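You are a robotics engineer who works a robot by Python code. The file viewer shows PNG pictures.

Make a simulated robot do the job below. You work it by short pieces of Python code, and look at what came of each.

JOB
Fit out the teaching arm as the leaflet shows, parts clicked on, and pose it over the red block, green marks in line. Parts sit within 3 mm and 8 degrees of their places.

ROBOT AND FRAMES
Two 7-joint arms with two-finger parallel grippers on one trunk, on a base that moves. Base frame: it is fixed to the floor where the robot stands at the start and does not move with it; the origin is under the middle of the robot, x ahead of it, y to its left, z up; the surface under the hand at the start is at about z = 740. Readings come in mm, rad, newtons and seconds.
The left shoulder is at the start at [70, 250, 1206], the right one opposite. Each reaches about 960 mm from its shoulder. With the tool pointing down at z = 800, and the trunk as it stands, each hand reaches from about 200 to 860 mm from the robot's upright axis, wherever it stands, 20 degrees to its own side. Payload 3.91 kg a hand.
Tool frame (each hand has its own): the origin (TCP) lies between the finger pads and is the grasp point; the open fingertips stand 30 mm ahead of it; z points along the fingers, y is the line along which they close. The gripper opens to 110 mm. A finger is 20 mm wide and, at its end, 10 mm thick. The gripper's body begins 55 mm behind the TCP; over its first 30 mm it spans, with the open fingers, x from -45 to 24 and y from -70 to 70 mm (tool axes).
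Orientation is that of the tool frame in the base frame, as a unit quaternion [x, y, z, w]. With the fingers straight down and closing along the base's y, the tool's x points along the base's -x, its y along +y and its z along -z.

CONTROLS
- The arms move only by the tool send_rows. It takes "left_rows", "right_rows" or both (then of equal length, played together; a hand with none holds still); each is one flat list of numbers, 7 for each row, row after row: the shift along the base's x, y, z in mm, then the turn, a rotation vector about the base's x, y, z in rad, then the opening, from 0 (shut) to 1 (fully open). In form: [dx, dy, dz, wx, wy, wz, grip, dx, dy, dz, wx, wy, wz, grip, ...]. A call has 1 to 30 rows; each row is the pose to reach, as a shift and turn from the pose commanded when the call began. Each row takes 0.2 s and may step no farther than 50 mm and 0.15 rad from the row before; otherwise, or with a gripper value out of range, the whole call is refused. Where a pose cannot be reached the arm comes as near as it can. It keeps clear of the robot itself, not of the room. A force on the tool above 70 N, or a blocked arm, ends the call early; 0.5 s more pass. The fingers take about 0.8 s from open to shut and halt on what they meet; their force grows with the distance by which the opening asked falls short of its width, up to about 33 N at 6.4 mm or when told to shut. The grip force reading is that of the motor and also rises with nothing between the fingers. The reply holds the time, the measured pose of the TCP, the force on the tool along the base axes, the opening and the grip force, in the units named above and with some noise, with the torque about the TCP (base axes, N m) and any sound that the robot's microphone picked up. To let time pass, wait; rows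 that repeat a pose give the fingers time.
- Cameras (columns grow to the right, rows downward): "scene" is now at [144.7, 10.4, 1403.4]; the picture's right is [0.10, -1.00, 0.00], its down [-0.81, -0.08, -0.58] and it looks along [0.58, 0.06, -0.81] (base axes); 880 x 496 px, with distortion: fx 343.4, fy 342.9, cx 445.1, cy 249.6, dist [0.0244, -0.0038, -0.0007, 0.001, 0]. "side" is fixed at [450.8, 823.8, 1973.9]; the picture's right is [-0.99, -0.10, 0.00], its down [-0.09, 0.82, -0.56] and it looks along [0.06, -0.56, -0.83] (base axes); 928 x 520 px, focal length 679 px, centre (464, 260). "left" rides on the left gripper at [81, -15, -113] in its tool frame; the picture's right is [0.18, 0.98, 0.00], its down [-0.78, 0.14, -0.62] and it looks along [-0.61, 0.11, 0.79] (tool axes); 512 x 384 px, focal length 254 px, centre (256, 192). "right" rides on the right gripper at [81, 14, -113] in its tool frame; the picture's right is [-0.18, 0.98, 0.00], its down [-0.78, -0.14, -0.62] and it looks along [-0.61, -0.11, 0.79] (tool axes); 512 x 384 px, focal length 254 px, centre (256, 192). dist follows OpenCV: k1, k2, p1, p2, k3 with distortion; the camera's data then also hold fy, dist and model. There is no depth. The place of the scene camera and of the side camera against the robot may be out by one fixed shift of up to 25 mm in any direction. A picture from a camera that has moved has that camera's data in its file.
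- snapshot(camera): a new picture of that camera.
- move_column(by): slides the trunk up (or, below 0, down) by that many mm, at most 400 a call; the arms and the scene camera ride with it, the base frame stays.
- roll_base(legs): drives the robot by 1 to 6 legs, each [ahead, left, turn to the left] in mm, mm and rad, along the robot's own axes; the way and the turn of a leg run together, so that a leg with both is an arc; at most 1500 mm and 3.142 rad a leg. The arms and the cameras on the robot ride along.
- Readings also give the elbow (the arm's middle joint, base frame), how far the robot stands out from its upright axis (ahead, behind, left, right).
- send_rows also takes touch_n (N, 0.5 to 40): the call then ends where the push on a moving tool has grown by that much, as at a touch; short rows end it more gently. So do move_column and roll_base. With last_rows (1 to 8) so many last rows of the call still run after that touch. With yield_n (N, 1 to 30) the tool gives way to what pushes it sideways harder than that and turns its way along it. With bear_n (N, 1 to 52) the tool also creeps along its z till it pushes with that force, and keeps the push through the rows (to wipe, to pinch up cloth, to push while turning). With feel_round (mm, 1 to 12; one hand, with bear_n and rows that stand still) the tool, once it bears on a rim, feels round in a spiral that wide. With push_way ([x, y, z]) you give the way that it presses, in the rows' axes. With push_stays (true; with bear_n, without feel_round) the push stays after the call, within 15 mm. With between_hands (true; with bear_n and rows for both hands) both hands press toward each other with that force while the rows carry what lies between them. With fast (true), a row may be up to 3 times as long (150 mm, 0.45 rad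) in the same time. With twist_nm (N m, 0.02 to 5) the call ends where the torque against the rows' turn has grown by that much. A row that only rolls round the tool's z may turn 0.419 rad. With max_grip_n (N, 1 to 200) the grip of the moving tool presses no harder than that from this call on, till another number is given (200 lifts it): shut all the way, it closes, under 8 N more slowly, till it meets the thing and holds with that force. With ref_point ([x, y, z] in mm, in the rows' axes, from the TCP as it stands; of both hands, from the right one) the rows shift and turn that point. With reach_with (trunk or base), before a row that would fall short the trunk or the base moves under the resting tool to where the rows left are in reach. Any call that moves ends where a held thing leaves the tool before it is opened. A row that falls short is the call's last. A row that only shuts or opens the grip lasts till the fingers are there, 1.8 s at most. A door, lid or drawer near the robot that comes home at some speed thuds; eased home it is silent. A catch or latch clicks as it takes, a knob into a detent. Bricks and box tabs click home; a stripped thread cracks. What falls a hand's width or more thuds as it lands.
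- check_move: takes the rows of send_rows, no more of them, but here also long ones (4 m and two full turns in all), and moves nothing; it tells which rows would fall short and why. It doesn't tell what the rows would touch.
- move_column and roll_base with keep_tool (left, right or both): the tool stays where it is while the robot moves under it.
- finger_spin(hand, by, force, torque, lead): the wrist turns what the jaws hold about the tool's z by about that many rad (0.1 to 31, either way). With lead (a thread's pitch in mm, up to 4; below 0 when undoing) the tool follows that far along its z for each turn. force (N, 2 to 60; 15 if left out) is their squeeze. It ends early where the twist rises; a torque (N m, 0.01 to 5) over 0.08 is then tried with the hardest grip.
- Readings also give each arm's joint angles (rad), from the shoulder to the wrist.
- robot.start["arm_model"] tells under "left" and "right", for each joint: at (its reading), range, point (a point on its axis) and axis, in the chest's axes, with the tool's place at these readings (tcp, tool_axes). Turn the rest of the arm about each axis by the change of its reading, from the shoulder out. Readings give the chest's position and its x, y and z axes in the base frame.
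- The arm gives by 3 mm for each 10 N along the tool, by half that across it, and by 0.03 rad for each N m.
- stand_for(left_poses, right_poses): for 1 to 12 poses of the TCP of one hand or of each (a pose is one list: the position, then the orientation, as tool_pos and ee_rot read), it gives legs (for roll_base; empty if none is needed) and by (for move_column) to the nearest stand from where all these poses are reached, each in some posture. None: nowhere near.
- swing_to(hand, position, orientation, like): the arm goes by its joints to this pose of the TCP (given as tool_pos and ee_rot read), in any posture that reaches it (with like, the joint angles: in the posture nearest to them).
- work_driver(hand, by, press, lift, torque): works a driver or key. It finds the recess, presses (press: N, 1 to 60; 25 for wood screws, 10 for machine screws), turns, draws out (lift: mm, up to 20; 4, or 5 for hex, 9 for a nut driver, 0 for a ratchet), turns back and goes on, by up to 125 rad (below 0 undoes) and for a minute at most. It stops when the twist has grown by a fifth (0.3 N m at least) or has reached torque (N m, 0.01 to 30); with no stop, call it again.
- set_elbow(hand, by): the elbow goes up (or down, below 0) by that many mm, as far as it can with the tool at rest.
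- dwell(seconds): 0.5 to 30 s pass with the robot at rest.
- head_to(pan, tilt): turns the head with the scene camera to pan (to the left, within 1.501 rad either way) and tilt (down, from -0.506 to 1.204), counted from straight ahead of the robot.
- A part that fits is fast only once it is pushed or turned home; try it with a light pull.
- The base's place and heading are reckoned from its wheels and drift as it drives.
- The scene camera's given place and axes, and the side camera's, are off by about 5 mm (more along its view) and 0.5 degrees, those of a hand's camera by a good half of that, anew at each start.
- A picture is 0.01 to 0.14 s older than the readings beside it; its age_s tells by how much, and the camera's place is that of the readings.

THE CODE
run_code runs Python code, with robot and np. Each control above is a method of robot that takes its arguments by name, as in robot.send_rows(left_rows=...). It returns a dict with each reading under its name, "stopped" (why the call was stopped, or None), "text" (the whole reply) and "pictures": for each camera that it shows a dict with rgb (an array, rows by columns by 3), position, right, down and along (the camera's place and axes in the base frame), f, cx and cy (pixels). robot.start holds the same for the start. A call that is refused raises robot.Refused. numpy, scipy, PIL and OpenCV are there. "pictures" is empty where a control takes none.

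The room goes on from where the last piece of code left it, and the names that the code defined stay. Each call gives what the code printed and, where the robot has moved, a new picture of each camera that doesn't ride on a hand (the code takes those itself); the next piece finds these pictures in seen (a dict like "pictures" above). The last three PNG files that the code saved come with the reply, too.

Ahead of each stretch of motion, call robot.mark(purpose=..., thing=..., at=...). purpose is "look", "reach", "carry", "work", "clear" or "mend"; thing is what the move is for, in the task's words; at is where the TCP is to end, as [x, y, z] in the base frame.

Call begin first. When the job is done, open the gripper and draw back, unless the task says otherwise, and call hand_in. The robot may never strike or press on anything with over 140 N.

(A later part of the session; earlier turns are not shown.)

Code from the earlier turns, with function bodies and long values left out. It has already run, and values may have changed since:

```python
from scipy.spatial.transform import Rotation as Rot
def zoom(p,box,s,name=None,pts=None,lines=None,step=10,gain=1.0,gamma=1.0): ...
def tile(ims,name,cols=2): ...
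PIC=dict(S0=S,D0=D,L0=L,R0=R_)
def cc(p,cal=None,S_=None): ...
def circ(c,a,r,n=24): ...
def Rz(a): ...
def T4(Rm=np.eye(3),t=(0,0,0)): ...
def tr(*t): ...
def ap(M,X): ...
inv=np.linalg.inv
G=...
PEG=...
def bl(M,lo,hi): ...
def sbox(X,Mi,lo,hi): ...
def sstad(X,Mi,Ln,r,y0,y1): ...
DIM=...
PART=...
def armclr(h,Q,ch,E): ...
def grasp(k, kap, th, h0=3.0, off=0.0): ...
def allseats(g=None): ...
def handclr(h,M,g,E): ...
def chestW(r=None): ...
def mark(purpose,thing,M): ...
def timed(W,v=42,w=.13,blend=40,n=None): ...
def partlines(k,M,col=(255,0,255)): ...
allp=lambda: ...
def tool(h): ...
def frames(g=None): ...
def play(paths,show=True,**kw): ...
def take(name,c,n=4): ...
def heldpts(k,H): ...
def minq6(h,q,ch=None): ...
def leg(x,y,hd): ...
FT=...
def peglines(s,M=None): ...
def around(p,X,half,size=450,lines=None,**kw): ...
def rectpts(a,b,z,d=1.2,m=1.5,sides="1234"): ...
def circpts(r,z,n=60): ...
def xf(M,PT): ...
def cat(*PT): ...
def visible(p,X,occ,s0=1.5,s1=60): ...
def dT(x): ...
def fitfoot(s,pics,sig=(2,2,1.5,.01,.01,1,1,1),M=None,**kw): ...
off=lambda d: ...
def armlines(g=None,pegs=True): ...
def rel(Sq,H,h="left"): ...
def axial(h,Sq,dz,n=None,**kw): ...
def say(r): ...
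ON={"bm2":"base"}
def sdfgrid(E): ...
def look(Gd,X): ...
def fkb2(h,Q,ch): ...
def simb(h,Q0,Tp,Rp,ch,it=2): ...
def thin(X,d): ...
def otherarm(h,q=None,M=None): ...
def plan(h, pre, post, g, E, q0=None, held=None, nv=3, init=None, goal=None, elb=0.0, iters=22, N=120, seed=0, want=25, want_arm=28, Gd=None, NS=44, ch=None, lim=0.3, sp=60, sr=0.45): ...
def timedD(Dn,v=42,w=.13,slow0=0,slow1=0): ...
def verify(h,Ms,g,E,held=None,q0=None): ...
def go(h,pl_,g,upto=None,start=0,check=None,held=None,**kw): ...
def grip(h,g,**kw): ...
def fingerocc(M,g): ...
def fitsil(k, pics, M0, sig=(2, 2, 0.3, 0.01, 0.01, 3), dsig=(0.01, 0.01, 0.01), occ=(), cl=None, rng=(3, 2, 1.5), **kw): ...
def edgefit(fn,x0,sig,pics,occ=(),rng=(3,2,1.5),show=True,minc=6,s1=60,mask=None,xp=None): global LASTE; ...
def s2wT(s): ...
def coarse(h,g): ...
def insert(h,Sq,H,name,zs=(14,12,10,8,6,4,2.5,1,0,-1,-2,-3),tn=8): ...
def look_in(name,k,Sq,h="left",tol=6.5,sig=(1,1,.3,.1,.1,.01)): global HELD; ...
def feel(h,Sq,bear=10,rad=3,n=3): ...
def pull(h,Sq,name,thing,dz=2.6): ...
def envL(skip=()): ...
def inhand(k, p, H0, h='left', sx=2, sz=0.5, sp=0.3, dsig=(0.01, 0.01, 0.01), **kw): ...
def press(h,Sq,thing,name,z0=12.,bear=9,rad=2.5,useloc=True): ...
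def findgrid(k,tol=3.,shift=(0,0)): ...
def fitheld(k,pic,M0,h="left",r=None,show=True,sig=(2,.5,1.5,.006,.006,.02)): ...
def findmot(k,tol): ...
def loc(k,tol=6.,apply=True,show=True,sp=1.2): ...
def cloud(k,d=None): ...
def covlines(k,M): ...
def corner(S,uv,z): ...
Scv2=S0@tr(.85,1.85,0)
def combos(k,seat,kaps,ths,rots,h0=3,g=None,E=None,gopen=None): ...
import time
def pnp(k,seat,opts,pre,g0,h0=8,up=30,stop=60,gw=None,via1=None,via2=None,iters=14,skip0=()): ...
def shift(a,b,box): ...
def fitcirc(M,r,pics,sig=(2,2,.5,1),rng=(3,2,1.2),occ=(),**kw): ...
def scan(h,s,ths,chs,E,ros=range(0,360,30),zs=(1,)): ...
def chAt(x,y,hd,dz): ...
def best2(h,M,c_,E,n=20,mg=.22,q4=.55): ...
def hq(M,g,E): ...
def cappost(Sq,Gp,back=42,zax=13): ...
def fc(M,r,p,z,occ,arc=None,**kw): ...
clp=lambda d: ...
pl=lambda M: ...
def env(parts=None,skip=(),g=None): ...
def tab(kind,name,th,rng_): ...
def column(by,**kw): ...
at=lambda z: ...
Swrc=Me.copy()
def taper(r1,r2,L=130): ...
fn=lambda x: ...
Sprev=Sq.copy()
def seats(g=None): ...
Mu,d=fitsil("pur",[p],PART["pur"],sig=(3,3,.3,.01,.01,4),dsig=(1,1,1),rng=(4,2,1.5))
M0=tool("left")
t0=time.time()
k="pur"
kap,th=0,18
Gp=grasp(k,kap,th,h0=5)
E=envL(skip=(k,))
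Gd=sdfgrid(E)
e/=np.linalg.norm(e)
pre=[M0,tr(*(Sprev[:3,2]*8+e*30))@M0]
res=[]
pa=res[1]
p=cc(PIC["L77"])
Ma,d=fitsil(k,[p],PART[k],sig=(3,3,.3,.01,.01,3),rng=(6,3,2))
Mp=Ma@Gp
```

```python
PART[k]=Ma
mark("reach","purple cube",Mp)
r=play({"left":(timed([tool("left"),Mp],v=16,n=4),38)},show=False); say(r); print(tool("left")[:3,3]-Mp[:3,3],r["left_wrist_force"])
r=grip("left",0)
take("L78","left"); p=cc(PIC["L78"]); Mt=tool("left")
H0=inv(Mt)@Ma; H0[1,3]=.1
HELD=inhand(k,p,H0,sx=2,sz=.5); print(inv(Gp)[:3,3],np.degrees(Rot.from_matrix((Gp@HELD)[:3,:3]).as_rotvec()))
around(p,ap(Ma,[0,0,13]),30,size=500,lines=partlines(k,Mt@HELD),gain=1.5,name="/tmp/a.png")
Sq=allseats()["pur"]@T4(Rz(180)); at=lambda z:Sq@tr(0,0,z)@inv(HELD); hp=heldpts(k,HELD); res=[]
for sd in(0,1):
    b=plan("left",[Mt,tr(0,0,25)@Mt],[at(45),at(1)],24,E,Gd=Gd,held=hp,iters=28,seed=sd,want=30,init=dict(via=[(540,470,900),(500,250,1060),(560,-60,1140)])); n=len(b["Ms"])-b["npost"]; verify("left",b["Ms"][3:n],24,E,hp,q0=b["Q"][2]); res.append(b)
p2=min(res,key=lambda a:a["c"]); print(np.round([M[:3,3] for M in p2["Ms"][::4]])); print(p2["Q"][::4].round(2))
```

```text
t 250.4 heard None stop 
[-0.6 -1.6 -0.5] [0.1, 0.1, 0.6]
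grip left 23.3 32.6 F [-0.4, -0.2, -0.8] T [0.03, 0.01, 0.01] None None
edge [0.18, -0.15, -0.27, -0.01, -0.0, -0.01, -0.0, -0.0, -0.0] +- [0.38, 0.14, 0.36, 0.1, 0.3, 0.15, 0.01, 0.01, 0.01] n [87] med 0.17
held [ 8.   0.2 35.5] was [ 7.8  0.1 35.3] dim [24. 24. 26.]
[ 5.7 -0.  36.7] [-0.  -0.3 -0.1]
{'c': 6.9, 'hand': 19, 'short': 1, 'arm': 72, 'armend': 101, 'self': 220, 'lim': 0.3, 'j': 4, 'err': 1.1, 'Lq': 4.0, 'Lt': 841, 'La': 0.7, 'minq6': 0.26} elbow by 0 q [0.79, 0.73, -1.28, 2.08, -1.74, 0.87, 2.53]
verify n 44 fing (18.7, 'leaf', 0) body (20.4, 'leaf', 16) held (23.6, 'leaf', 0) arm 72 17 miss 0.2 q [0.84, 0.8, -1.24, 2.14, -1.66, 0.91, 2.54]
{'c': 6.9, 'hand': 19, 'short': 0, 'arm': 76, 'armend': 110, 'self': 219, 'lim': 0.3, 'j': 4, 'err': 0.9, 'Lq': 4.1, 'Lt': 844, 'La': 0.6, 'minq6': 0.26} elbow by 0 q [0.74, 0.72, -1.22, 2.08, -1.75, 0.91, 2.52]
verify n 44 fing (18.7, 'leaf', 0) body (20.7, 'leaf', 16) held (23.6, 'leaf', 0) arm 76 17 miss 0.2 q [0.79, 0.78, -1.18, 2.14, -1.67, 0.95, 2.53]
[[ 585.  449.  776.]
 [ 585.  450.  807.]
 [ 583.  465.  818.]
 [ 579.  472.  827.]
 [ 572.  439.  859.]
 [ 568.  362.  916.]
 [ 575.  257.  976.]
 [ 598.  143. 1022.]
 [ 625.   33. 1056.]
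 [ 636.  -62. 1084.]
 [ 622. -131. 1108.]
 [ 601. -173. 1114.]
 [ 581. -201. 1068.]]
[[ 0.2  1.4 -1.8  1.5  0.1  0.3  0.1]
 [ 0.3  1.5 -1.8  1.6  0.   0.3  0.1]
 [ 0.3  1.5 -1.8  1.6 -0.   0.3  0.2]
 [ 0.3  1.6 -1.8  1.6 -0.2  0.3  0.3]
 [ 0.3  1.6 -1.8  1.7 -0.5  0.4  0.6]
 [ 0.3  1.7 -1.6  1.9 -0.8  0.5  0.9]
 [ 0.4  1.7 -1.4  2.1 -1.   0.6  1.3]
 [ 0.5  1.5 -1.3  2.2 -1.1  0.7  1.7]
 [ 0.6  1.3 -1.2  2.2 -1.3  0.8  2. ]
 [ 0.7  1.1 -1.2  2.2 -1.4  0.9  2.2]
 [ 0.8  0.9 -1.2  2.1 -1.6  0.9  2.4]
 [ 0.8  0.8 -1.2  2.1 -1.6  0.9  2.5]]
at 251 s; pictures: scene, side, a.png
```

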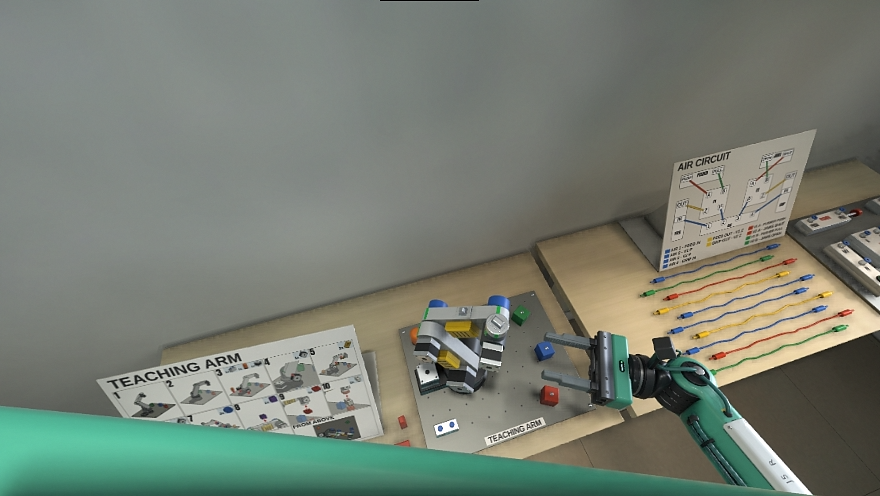

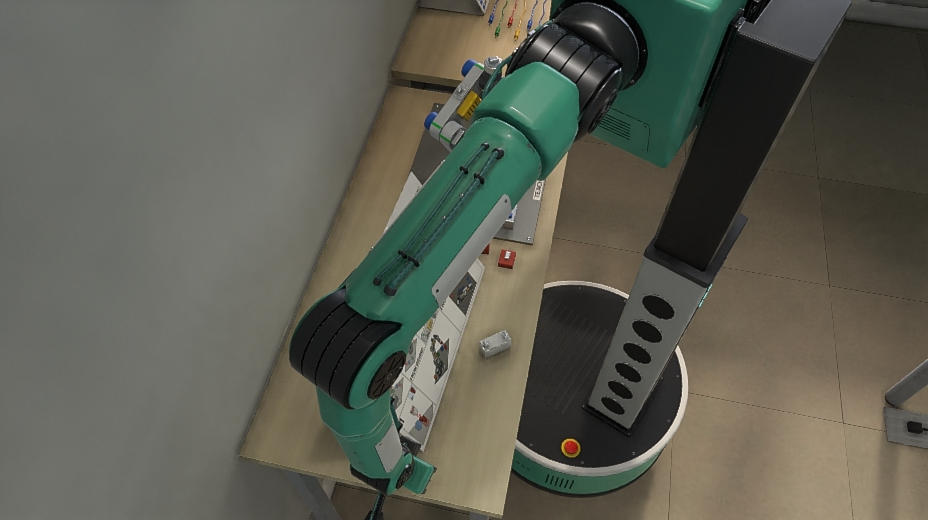

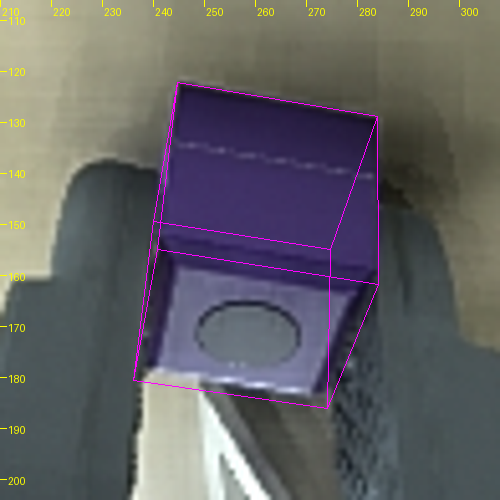

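```python
mark("carry","purple cube",at(1))
r=go("left",p2,0,v=38)
take("L79","left"); loc("L79"); p=cc(PIC["L79"]); take("R79","right"); pr=cc(PIC["R79"])
S0=allseats()["pur"]
H2=inhand(k,p,HELD,sx=1,sz=.4)
tile([zoom(p,(0,0,512,384),1.5,step=50,lines=armlines()),around(p,ap(S0,[0,0,3]),22,size=570,gain=1.0,lines=peglines("pur"))],"/tmp/a.png")
around(p,ap(S0,[0,0,3]),22,size=700,gain=1.0,name="/tmp/b.png")
```

```text
t 257.1 stop None {} pos [ 592.4 -183.4 1107.4] err [1.785, 0.003] F [-0.2, 0.2, 0.3] w 23.3 
  q [0.79, 0.79, -1.19, 2.16, -1.7, 0.94, 2.55] pred [0.84, 0.8, -1.24, 2.14, -1.66, 0.91, 2.54]
loc L79 n 0 dx [0. 0. 0.] dr [0. 0. 0.] rms 0.0
edge [-0.11, -0.05, -0.08, -0.0, -0.01, 0.01, -0.0, -0.0, -0.0] +- [0.33, 0.12, 0.31, 0.1, 0.3, 0.15, 0.01, 0.01, 0.01] n [87] med 0.16
held [ 7.9  0.3 35.6] was [ 8.   0.2 35.5] dim [24. 24. 26.]
at 257 s; pictures: scene, side, a.png, b.png
```

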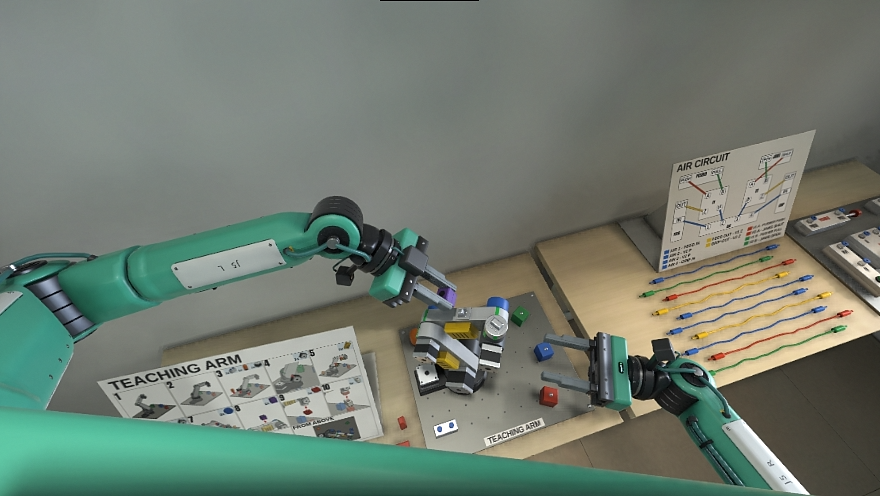

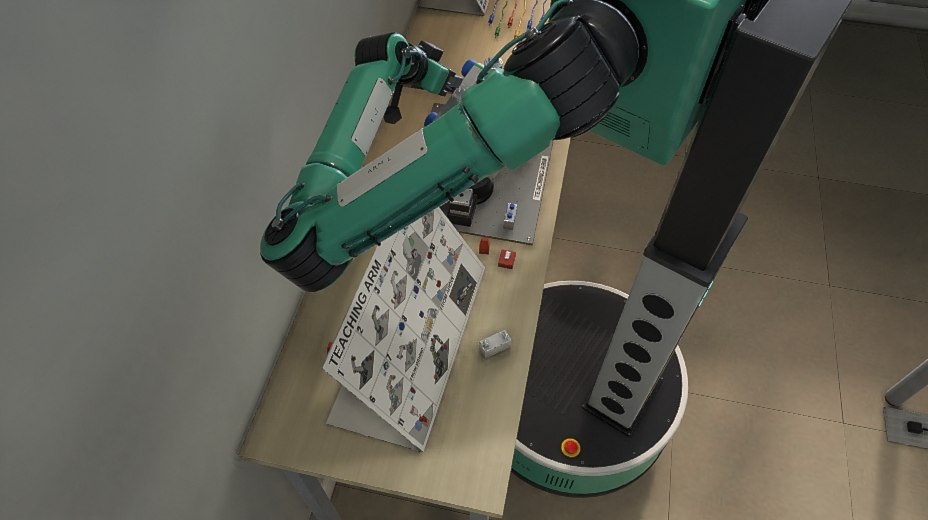

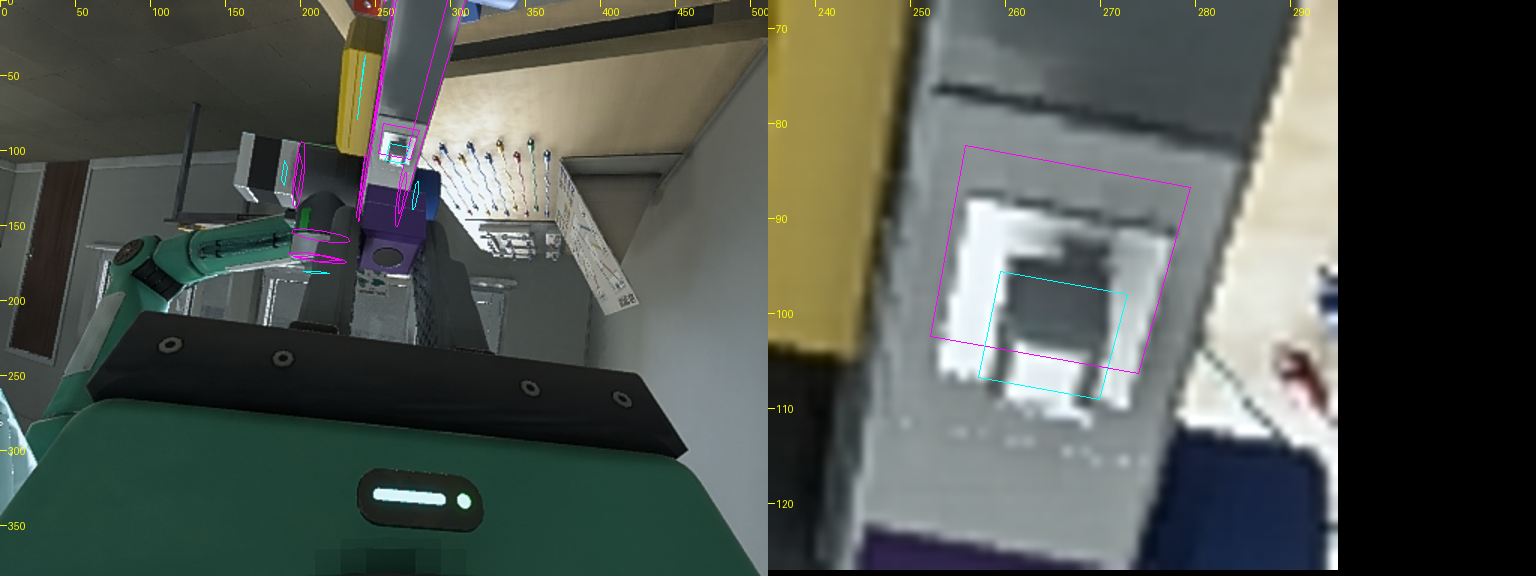

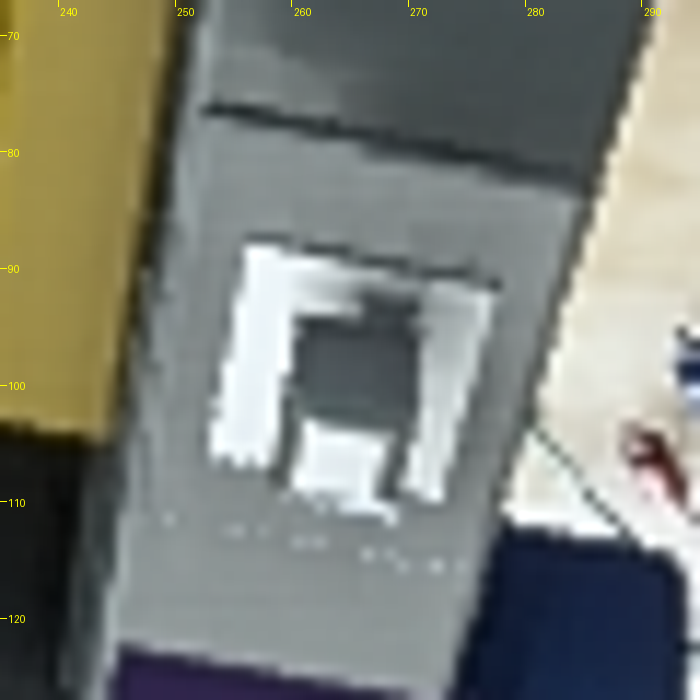

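```python
PEG["pur"]=(8,8); FT["pur"]=(16,16); DIM["speg"]=(8,8,10)
rc4=lambda a,b,z:[[x*a/2,y*b/2,z] for x in(-1,1) for y in(-1,1)]
cls=lambda d:np.array(rc4(d[0],d[1],1)+rc4(d[0],d[1],d[2]-1.5)+rc4(d[0]-2.6,d[1]-2.6,d[2]))
Ffo=frames()["fo"]; Sw=allseats()["wrc"]; relw=inv(Sw)@S0; relc=inv(allseats()["cv2"])@S0; ims=[]
for nm,Sb in(("L73",Swrc@tr(0,0,.8)@relw),("L74",Swrc@tr(.5,1.7,.9)@relw),("L40",Scv2@relc),("L34",S0),("L35",S0),("L37",S0)):
    q=cc(PIC[nm]); Fi=inv(Sb); oc=[lambda Y:sbox(Y,Fi,(-60,-12.5,-45),(60,12.5,1.))]
    M,d=fitsil("speg",[q],Sb@tr(1.5,0,0),sig=(3,.3,2,.01,.01,.01),dsig=(.3,.3,.01),cl=cls,occ=oc,minc=5,rng=(3,2,1.2)); print(nm,(Fi@M)[:3,3],d)
    P=ap(M,cls(d)); ims.append(around(q,ap(Sb,[0,0,4]),20,size=450,gain=1.3,lines=[(P[[8,9,11,10,8]],(0,255,0)),(P[[4,5,7,6,4]],(255,0,255))]+[(ap(M,[[-17,y,0],[17,y,0]]),(0,255,255)) for y in(-12,12)]))
tile(ims,"/tmp/a.png",cols=3)
Ma,x=fitfoot("pur",[p],M=S0@tr(4,0,0),sig=(2,2,.01,.01,.01,1,1,1),rng=(2,1.5,1.2),minc=5); print((inv(S0)@Ma)[:3,3],"cam",ap(inv(S0),p["position"]))
```

```text
edge [0.68, -0.0, 0.16, 0.0, 0.0, 0.0, 0.01, 0.0, -0.0] +- [0.23, 0.3, 0.23, 0.01, 0.01, 0.01, 0.25, 0.3, 0.01] n [26] med 0.11
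L73 [ 2.2 -0.   0.2] [ 8.  8. 10.]
edge [-0.15, -0.01, -0.17, 0.0, -0.0, -0.0, -0.11, -0.02, -0.0] +- [0.21, 0.3, 0.47, 0.01, 0.01, 0.01, 0.24, 0.3, 0.01] n [18] med 0.14
L74 [ 1.4 -0.  -0.2] [ 7.9  8.  10. ]
edge [0.6, 0.0, -0.67, -0.0, -0.0, -0.0, -0.04, -0.02, -0.0] +- [0.45, 0.3, 0.64, 0.01, 0.01, 0.01, 0.28, 0.29, 0.01] n [10] med 0.21
L40 [ 2.1  0.  -0.7] [ 8.  8. 10.]
edge [0.42, 0.02, -1.82, -0.0, 0.0, 0.0, -0.01, -0.01, -0.0] +- [1.81, 0.3, 0.95, 0.01, 0.01, 0.01, 0.3, 0.3, 0.01] n [3] med 0.26
L34 [ 1.9  0.  -1.8] [ 8.  8. 10.]
edge [0.4, -0.01, 0.21, 0.0, -0.0, -0.0, 0.0, 0.0, 0.0] +- [2.88, 0.3, 1.02, 0.01, 0.01, 0.01, 0.3, 0.3, 0.01] n [2] med 0.32
L35 [ 1.9 -0.   0.2] [ 8.  8. 10.]
edge [1.09, 0.0, -0.74, -0.0, 0.0, -0.0, -0.01, -0.0, -0.0] +- [2.35, 0.3, 1.54, 0.01, 0.01, 0.01, 0.3, 0.3, 0.01] n [1] med 0.29
L37 [ 2.6  0.  -0.7] [ 8.  8. 10.]
edge [-0.23, 0.4, -0.0, 0.0, 0.0, -0.08, -0.17, -0.31] +- [0.4, 0.15, 0.01, 0.01, 0.01, 0.88, 0.72, 0.3] n [40] med 0.15
[ 3.8  0.4 -0. ] cam [-114.2  -17.2  163.2]
at 257 s; pictures: a.png
```

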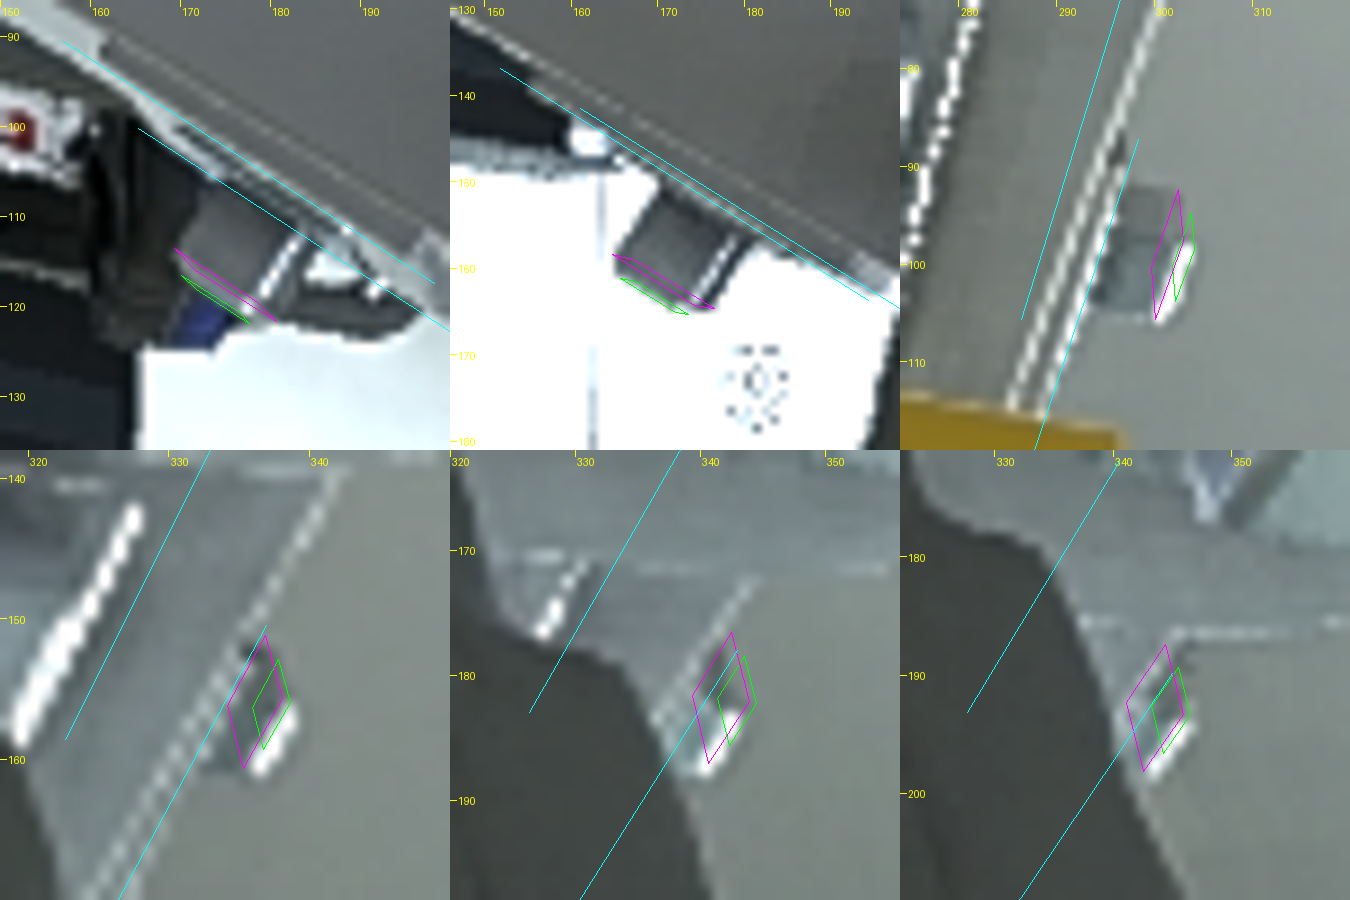

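```python
take("S79","scene",n=8); ps=cc(PIC["S79"]); Sa=S0@tr(3.8,.4,0)
Mh=tool("left")@HELD
fl_=[(q,(0,255,255)) for sg in(1,-1) for q in bl(tool("left"),(-10,sg*12,0),(10,sg*22,30))]
tile([around(ps,ap(Sa,[0,0,30]),50,size=750,lines=peglines("pur",Sa)+partlines(k,Mh,(0,255,0))+fl_+partlines("y2",PART["y2"])),around(ps,ap(Sa,[0,0,30]),50,size=750)],"/tmp/a.png")
for kk in("y2","sm2"):
    M,d=fitsil(kk,[p],PART[kk],sig=(2,2,2,.01,.01,.01),rng=(4,2,1.2),occ=[lambda Y,Mi=inv(frames()["fo"]):sstad(Y,Mi,130,23,3,26)]); print(kk,S0[:3,:3].T@(M[:3,3]-PART[kk][:3,3]))
zoom(p,(140,0,320,180),4,lines=partlines("y2",PART["y2"])+partlines("sm2",PART["sm2"])+partlines("cap2",PART["cap2"]),name="/tmp/b.png")
```

```text
edge [-0.07, 0.28, 1.25, -0.0, 0.0, -0.0, 0.0, 0.0, -0.0] +- [0.38, 0.73, 0.08, 0.01, 0.01, 0.01, 0.01, 0.01, 0.01] n [167] med 0.31
y2 [ 0.1 -1.2 -0.3]
edge [0.48, -0.91, -0.28, 0.0, -0.0, -0.0, -0.0, -0.0, -0.0] +- [0.47, 1.31, 0.44, 0.01, 0.01, 0.01, 0.01, 0.01, 0.01] n [92] med 0.26
sm2 [ 1.   0.3 -0. ]
at 257 s; pictures: a.png, b.png
```

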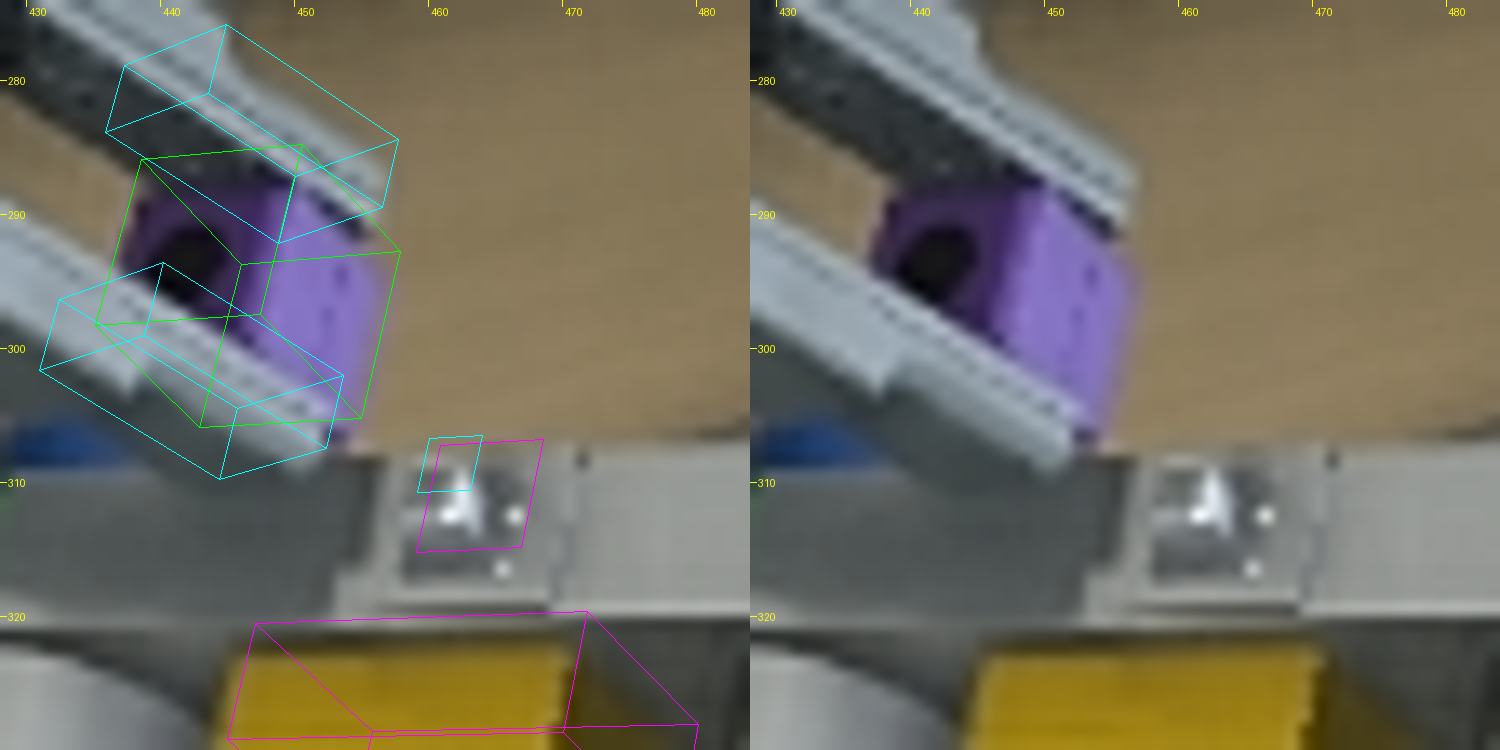

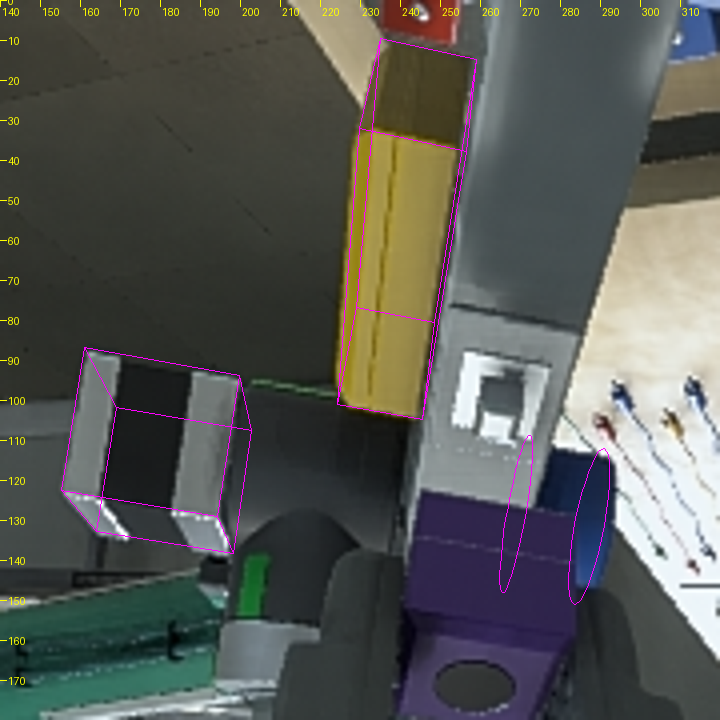

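```python
G["pu"]=78.0; HELD[:3,3]=(HELD[:3,3]+H2[:3,3])/2
Spur=S0@tr(3.7,.4,.1); Sq=Spur@T4(Rz(180))
mark("carry","purple cube",at(1))
r=play({"left":(timed([tool("left"),at(16)],v=13,n=4),None)},show=False); say(r)
take("L80","left"); p=cc(PIC["L80"]); rel(Sq,HELD); take("R80","right"); take("S80","scene",n=8); ps=cc(PIC["S80"])
occ=[lambda Y,Mi=inv(tool("left")@HELD):sbox(Y,Mi,(-13,-13,-1),(13,13,27))]
Mc,x=fitfoot("pur",[p],M=Spur,sig=(1.5,1,.01,.01,.01,.3,.1,.1),rng=(2,1.2),minc=4,occ=occ)
tile([around(p,ap(Spur,[0,0,5]),24,size=600,lines=peglines("pur",Spur)+partlines(k,tool("left")@HELD,(0,255,0))),around(ps,ap(Spur,[0,0,15]),40,size=600,lines=peglines("pur",Spur)+partlines(k,tool("left")@HELD,(0,255,0)))],"/tmp/a.png")
```

```text
t 258.2 heard None stop 
  in seat [ 0.4 -0.7 16. ] [-0.  -0.1  0. ] F [ 0.2 -0.6  0.1] T [0.0, -0.01, 0.01]
edge [-1.17, 0.1, -0.0, 0.0, -0.0, -0.0, 0.0, -0.0] +- [0.26, 0.19, 0.01, 0.01, 0.01, 0.3, 0.1, 0.1] n [27] med 0.18
at 258 s; pictures: scene, side, a.png
```

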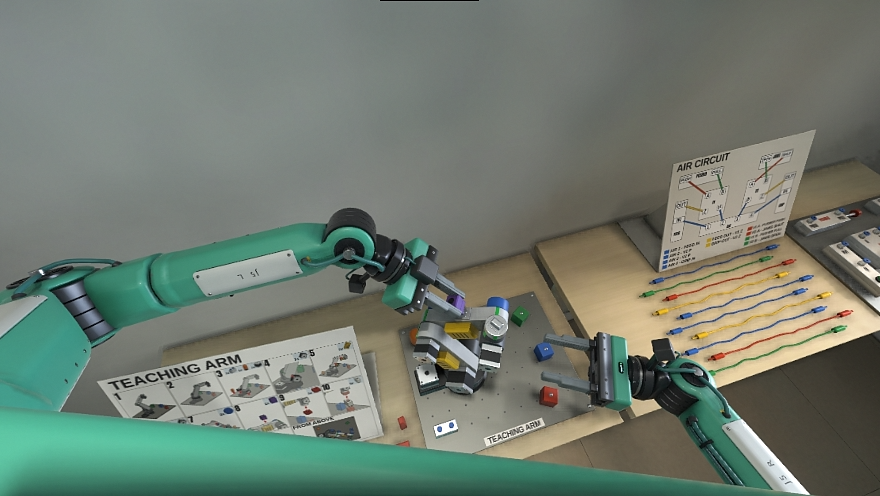

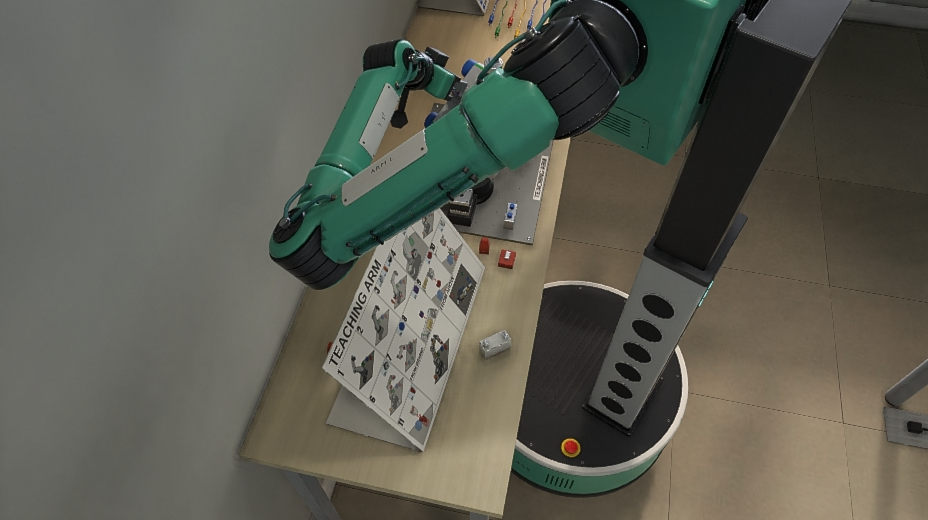

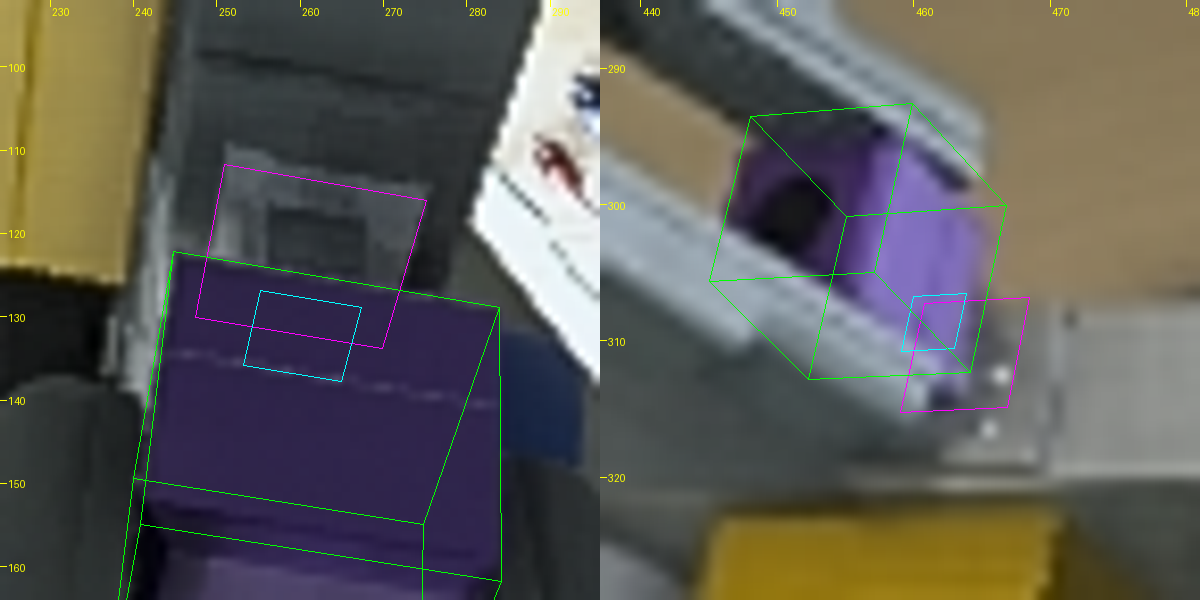

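```python
Sq=Spur@tr(-.5,.1,-.6)@T4(Rz(180))
r=press("left",Sq,"purple cube","L81",z0=12,bear=5,useloc=False); say(r); p=cc(PIC["L81"]); take("R81","right")
H2=inhand(k,p,HELD,sx=1,sz=.5)
print("wrist shift in right cam",shift("R80","R81",(205,5,305,100)))
tile([zoom(p,(140,0,340,200),3,gain=1.4),zoom(cc(PIC["R81"]),(200,0,380,150),4)],"/tmp/a.png",cols=2)
```

```text
{'left_mean force': [-0.3, 0.81, 1.77], 'right_mean force': [-0.02, 0.26, 0.01], 'the left tool went since the first touch': [-0.6, -0.3, -0.5], 'heard': 'snap', 'stopped in row 2 (left hand)': 'it sank and bears again, or is held from two sides; the commanded pose is now the measured one'} 261.5 stopped in row 2 (left hand): it sank and bears again, or is held from two sides; the commanded pose is now the measured one
  in seat [ 0.3 -0.   3. ] [-0.1 -0.1  0.1] F [ 1.5  0.9 -0. ] T [-0.03, 0.01, 0.01]
t 261.5 heard snap stop stopped in row 2 (left hand): it sank and bears again, or is
edge [0.09, -0.01, -0.17, -0.01, -0.01, 0.01, -0.0, -0.0, -0.0] +- [0.37, 0.13, 0.34, 0.1, 0.3, 0.15, 0.01, 0.01, 0.01] n [85] med 0.17
held [ 8.1  0.3 35.7] was [ 8.   0.3 35.6] dim [24. 24. 26.]
wrist shift in right cam [-0.1 -0.2]
at 262 s; pictures: scene, side, a.png
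```

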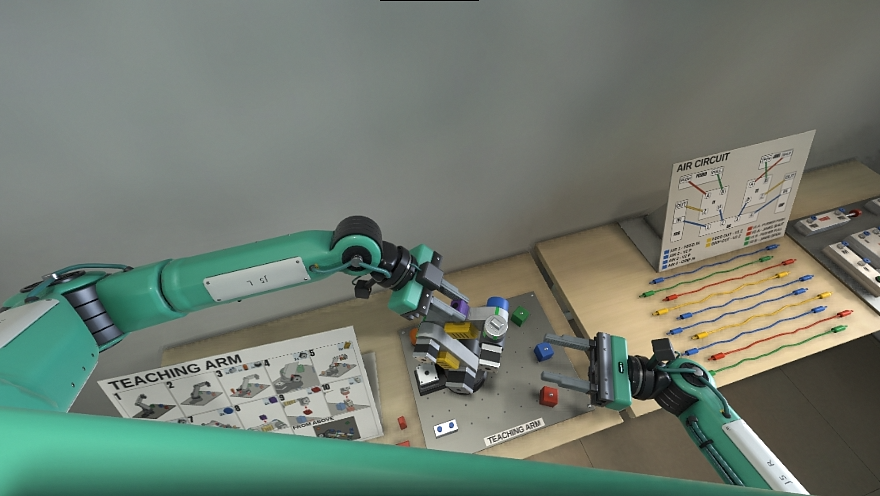

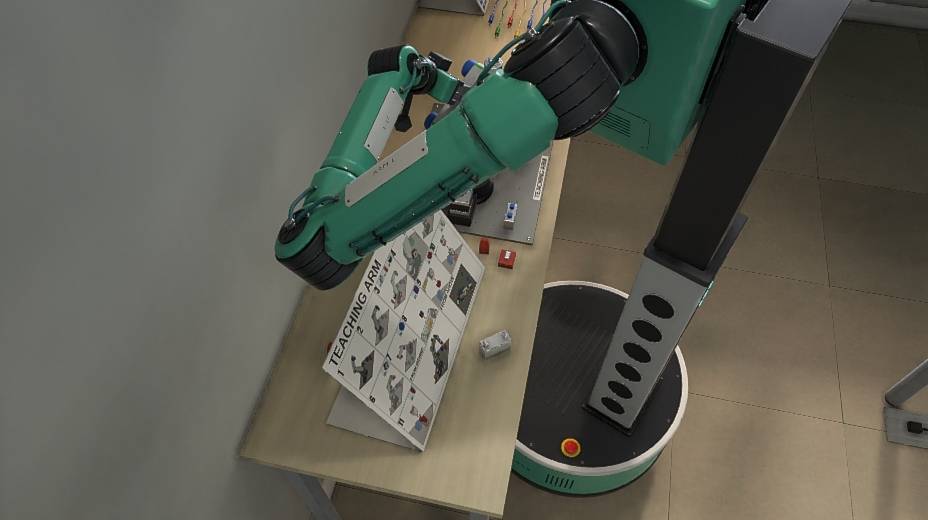

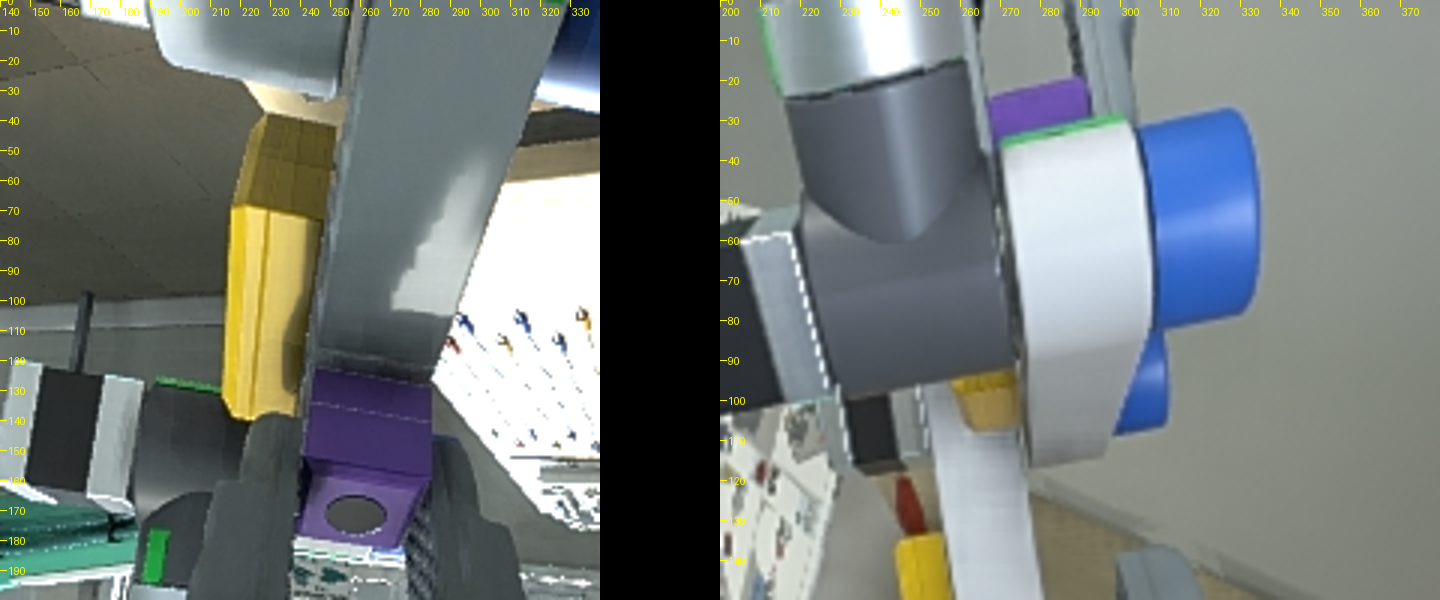

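```python
def onpl(p,S,uv,z):
    o=p["position"]; dd=p["along"]+(uv[0]-p["cx"])/p["f"]*p["right"]+(uv[1]-p["cy"])/p["f"]*p["down"]; oi=ap(inv(S),o); di=S[:3,:3].T@dd
    return oi+di*(z-oi[2])/di[2]
tile([zoom(cc(PIC["L79"]),(240,66,300,126),9,gain=1.3),zoom(cc(PIC["L80"]),(235,85,295,145),9,gain=2.2),zoom(p,(232,100,292,160),9,gain=2.2)],"/tmp/a.png",cols=3)
mark("work","purple cube",tool("left")); r=axial("left",Sq,2.6,n=2); say(r); take("L82","left"); rel(Sq,HELD); take("R82","right"); print("wrist shift in right cam",shift("R80","R82",(205,5,305,100)))
print(ap(inv(Spur),p["position"]))
```

```text
t 262.1 heard None stop 
  in seat [ 0.3 -0.   4.2] [-0.  -0.1  0.1] F [-0.2  1.8 -7.7] T [-0.1, 0.01, 0.0]
wrist shift in right cam [-0.3 -0.3]
[-116.6  -16.4  120.2]
at 262 s; pictures: scene, side, a.png
```

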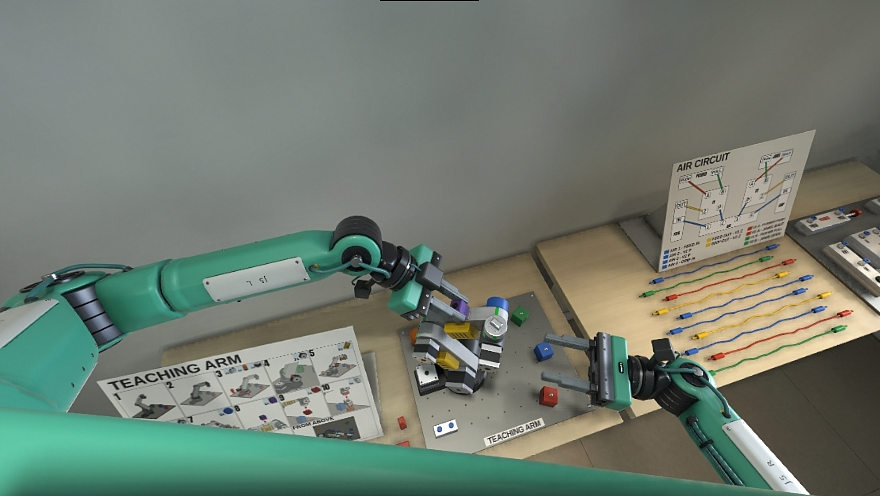

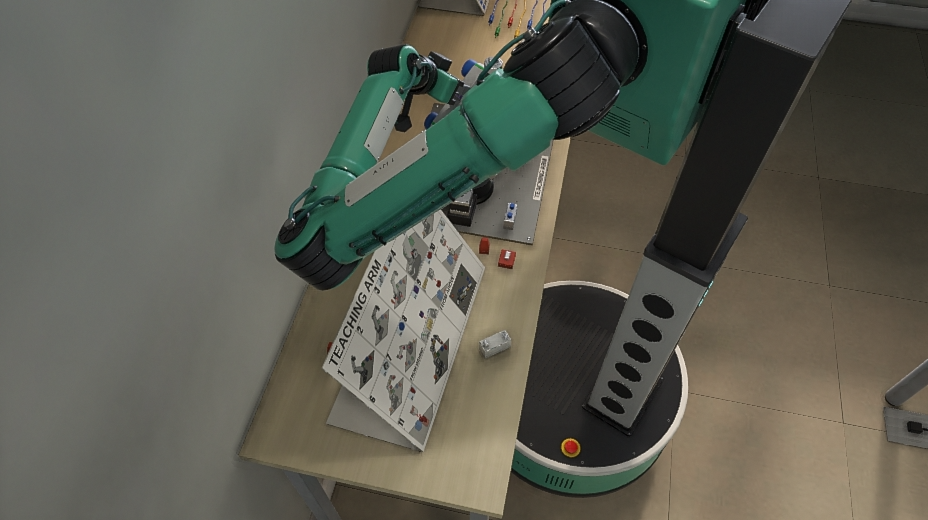

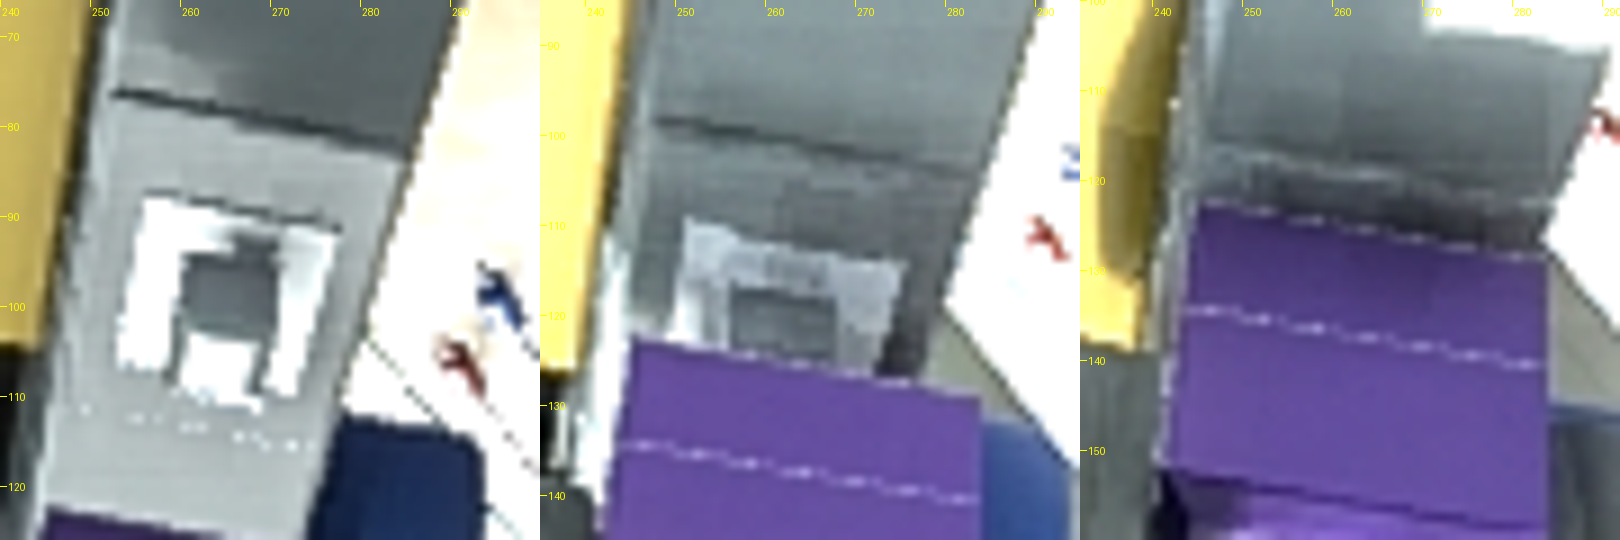

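```python
print("pad edge L79",onpl(cc(PIC["L79"]),Spur,(268,79.6),0),"foot edge",onpl(cc(PIC["L79"]),Spur,(266,89.3),0))
q=cc(PIC["L81"]); a=onpl(q,Spur,(266,119.5),0); b=onpl(q,Spur,(266,126),0); print("L81 pad edge",a,"cube bottom ray",b)
print("forearm shift L81->L82",shift("L81","L82",(212,30,300,115)),"cube",shift("L81","L82",(240,128,286,182)))
PART[k]=allseats()["pur"]@tr(0,0,.7); ON[k]="pur"; Sprev=Sq.copy()
Sf=allseats()["fl"]; ims=[]
for nm in("R40","R55","L52","L53","L55","S79","L79","L73"):
    q=cc(PIC[nm]); ims.append(around(q,ap(Sf,[0,0,0]),34,size=400,lines=peglines("fl")+[(circ(ap(Sf,[0,0,z]),Sf[:3,2],18,40),(0,255,0)) for z in(0,-14)],gain=1.2))
tile(ims,"/tmp/a.png",cols=4)
ims=[]
for nm,kk in(("L56","fl"),("L58","fl"),("L44","fl"),("L58","wh"),("L56","wh"),("L56","f1"),("L71","f2"),("L72","f2")):
    ims.append(around(cc(PIC[nm]),ap(PART[kk],[0,0,DIM[kk][2]/2]),38,size=400,gain=1.5))
tile(ims,"/tmp/b.png",cols=4)
```

```text
pad edge L79 [-15.7  -0.9   0. ] foot edge [-8.1 -0.8  0. ]
L81 pad edge [-15.5   0.4   0. ] cube bottom ray [-10.5   1.4   0. ]
forearm shift L81->L82 [-0.1  0.1] cube [-0. -0.]
at 262 s; pictures: a.png, b.png
```

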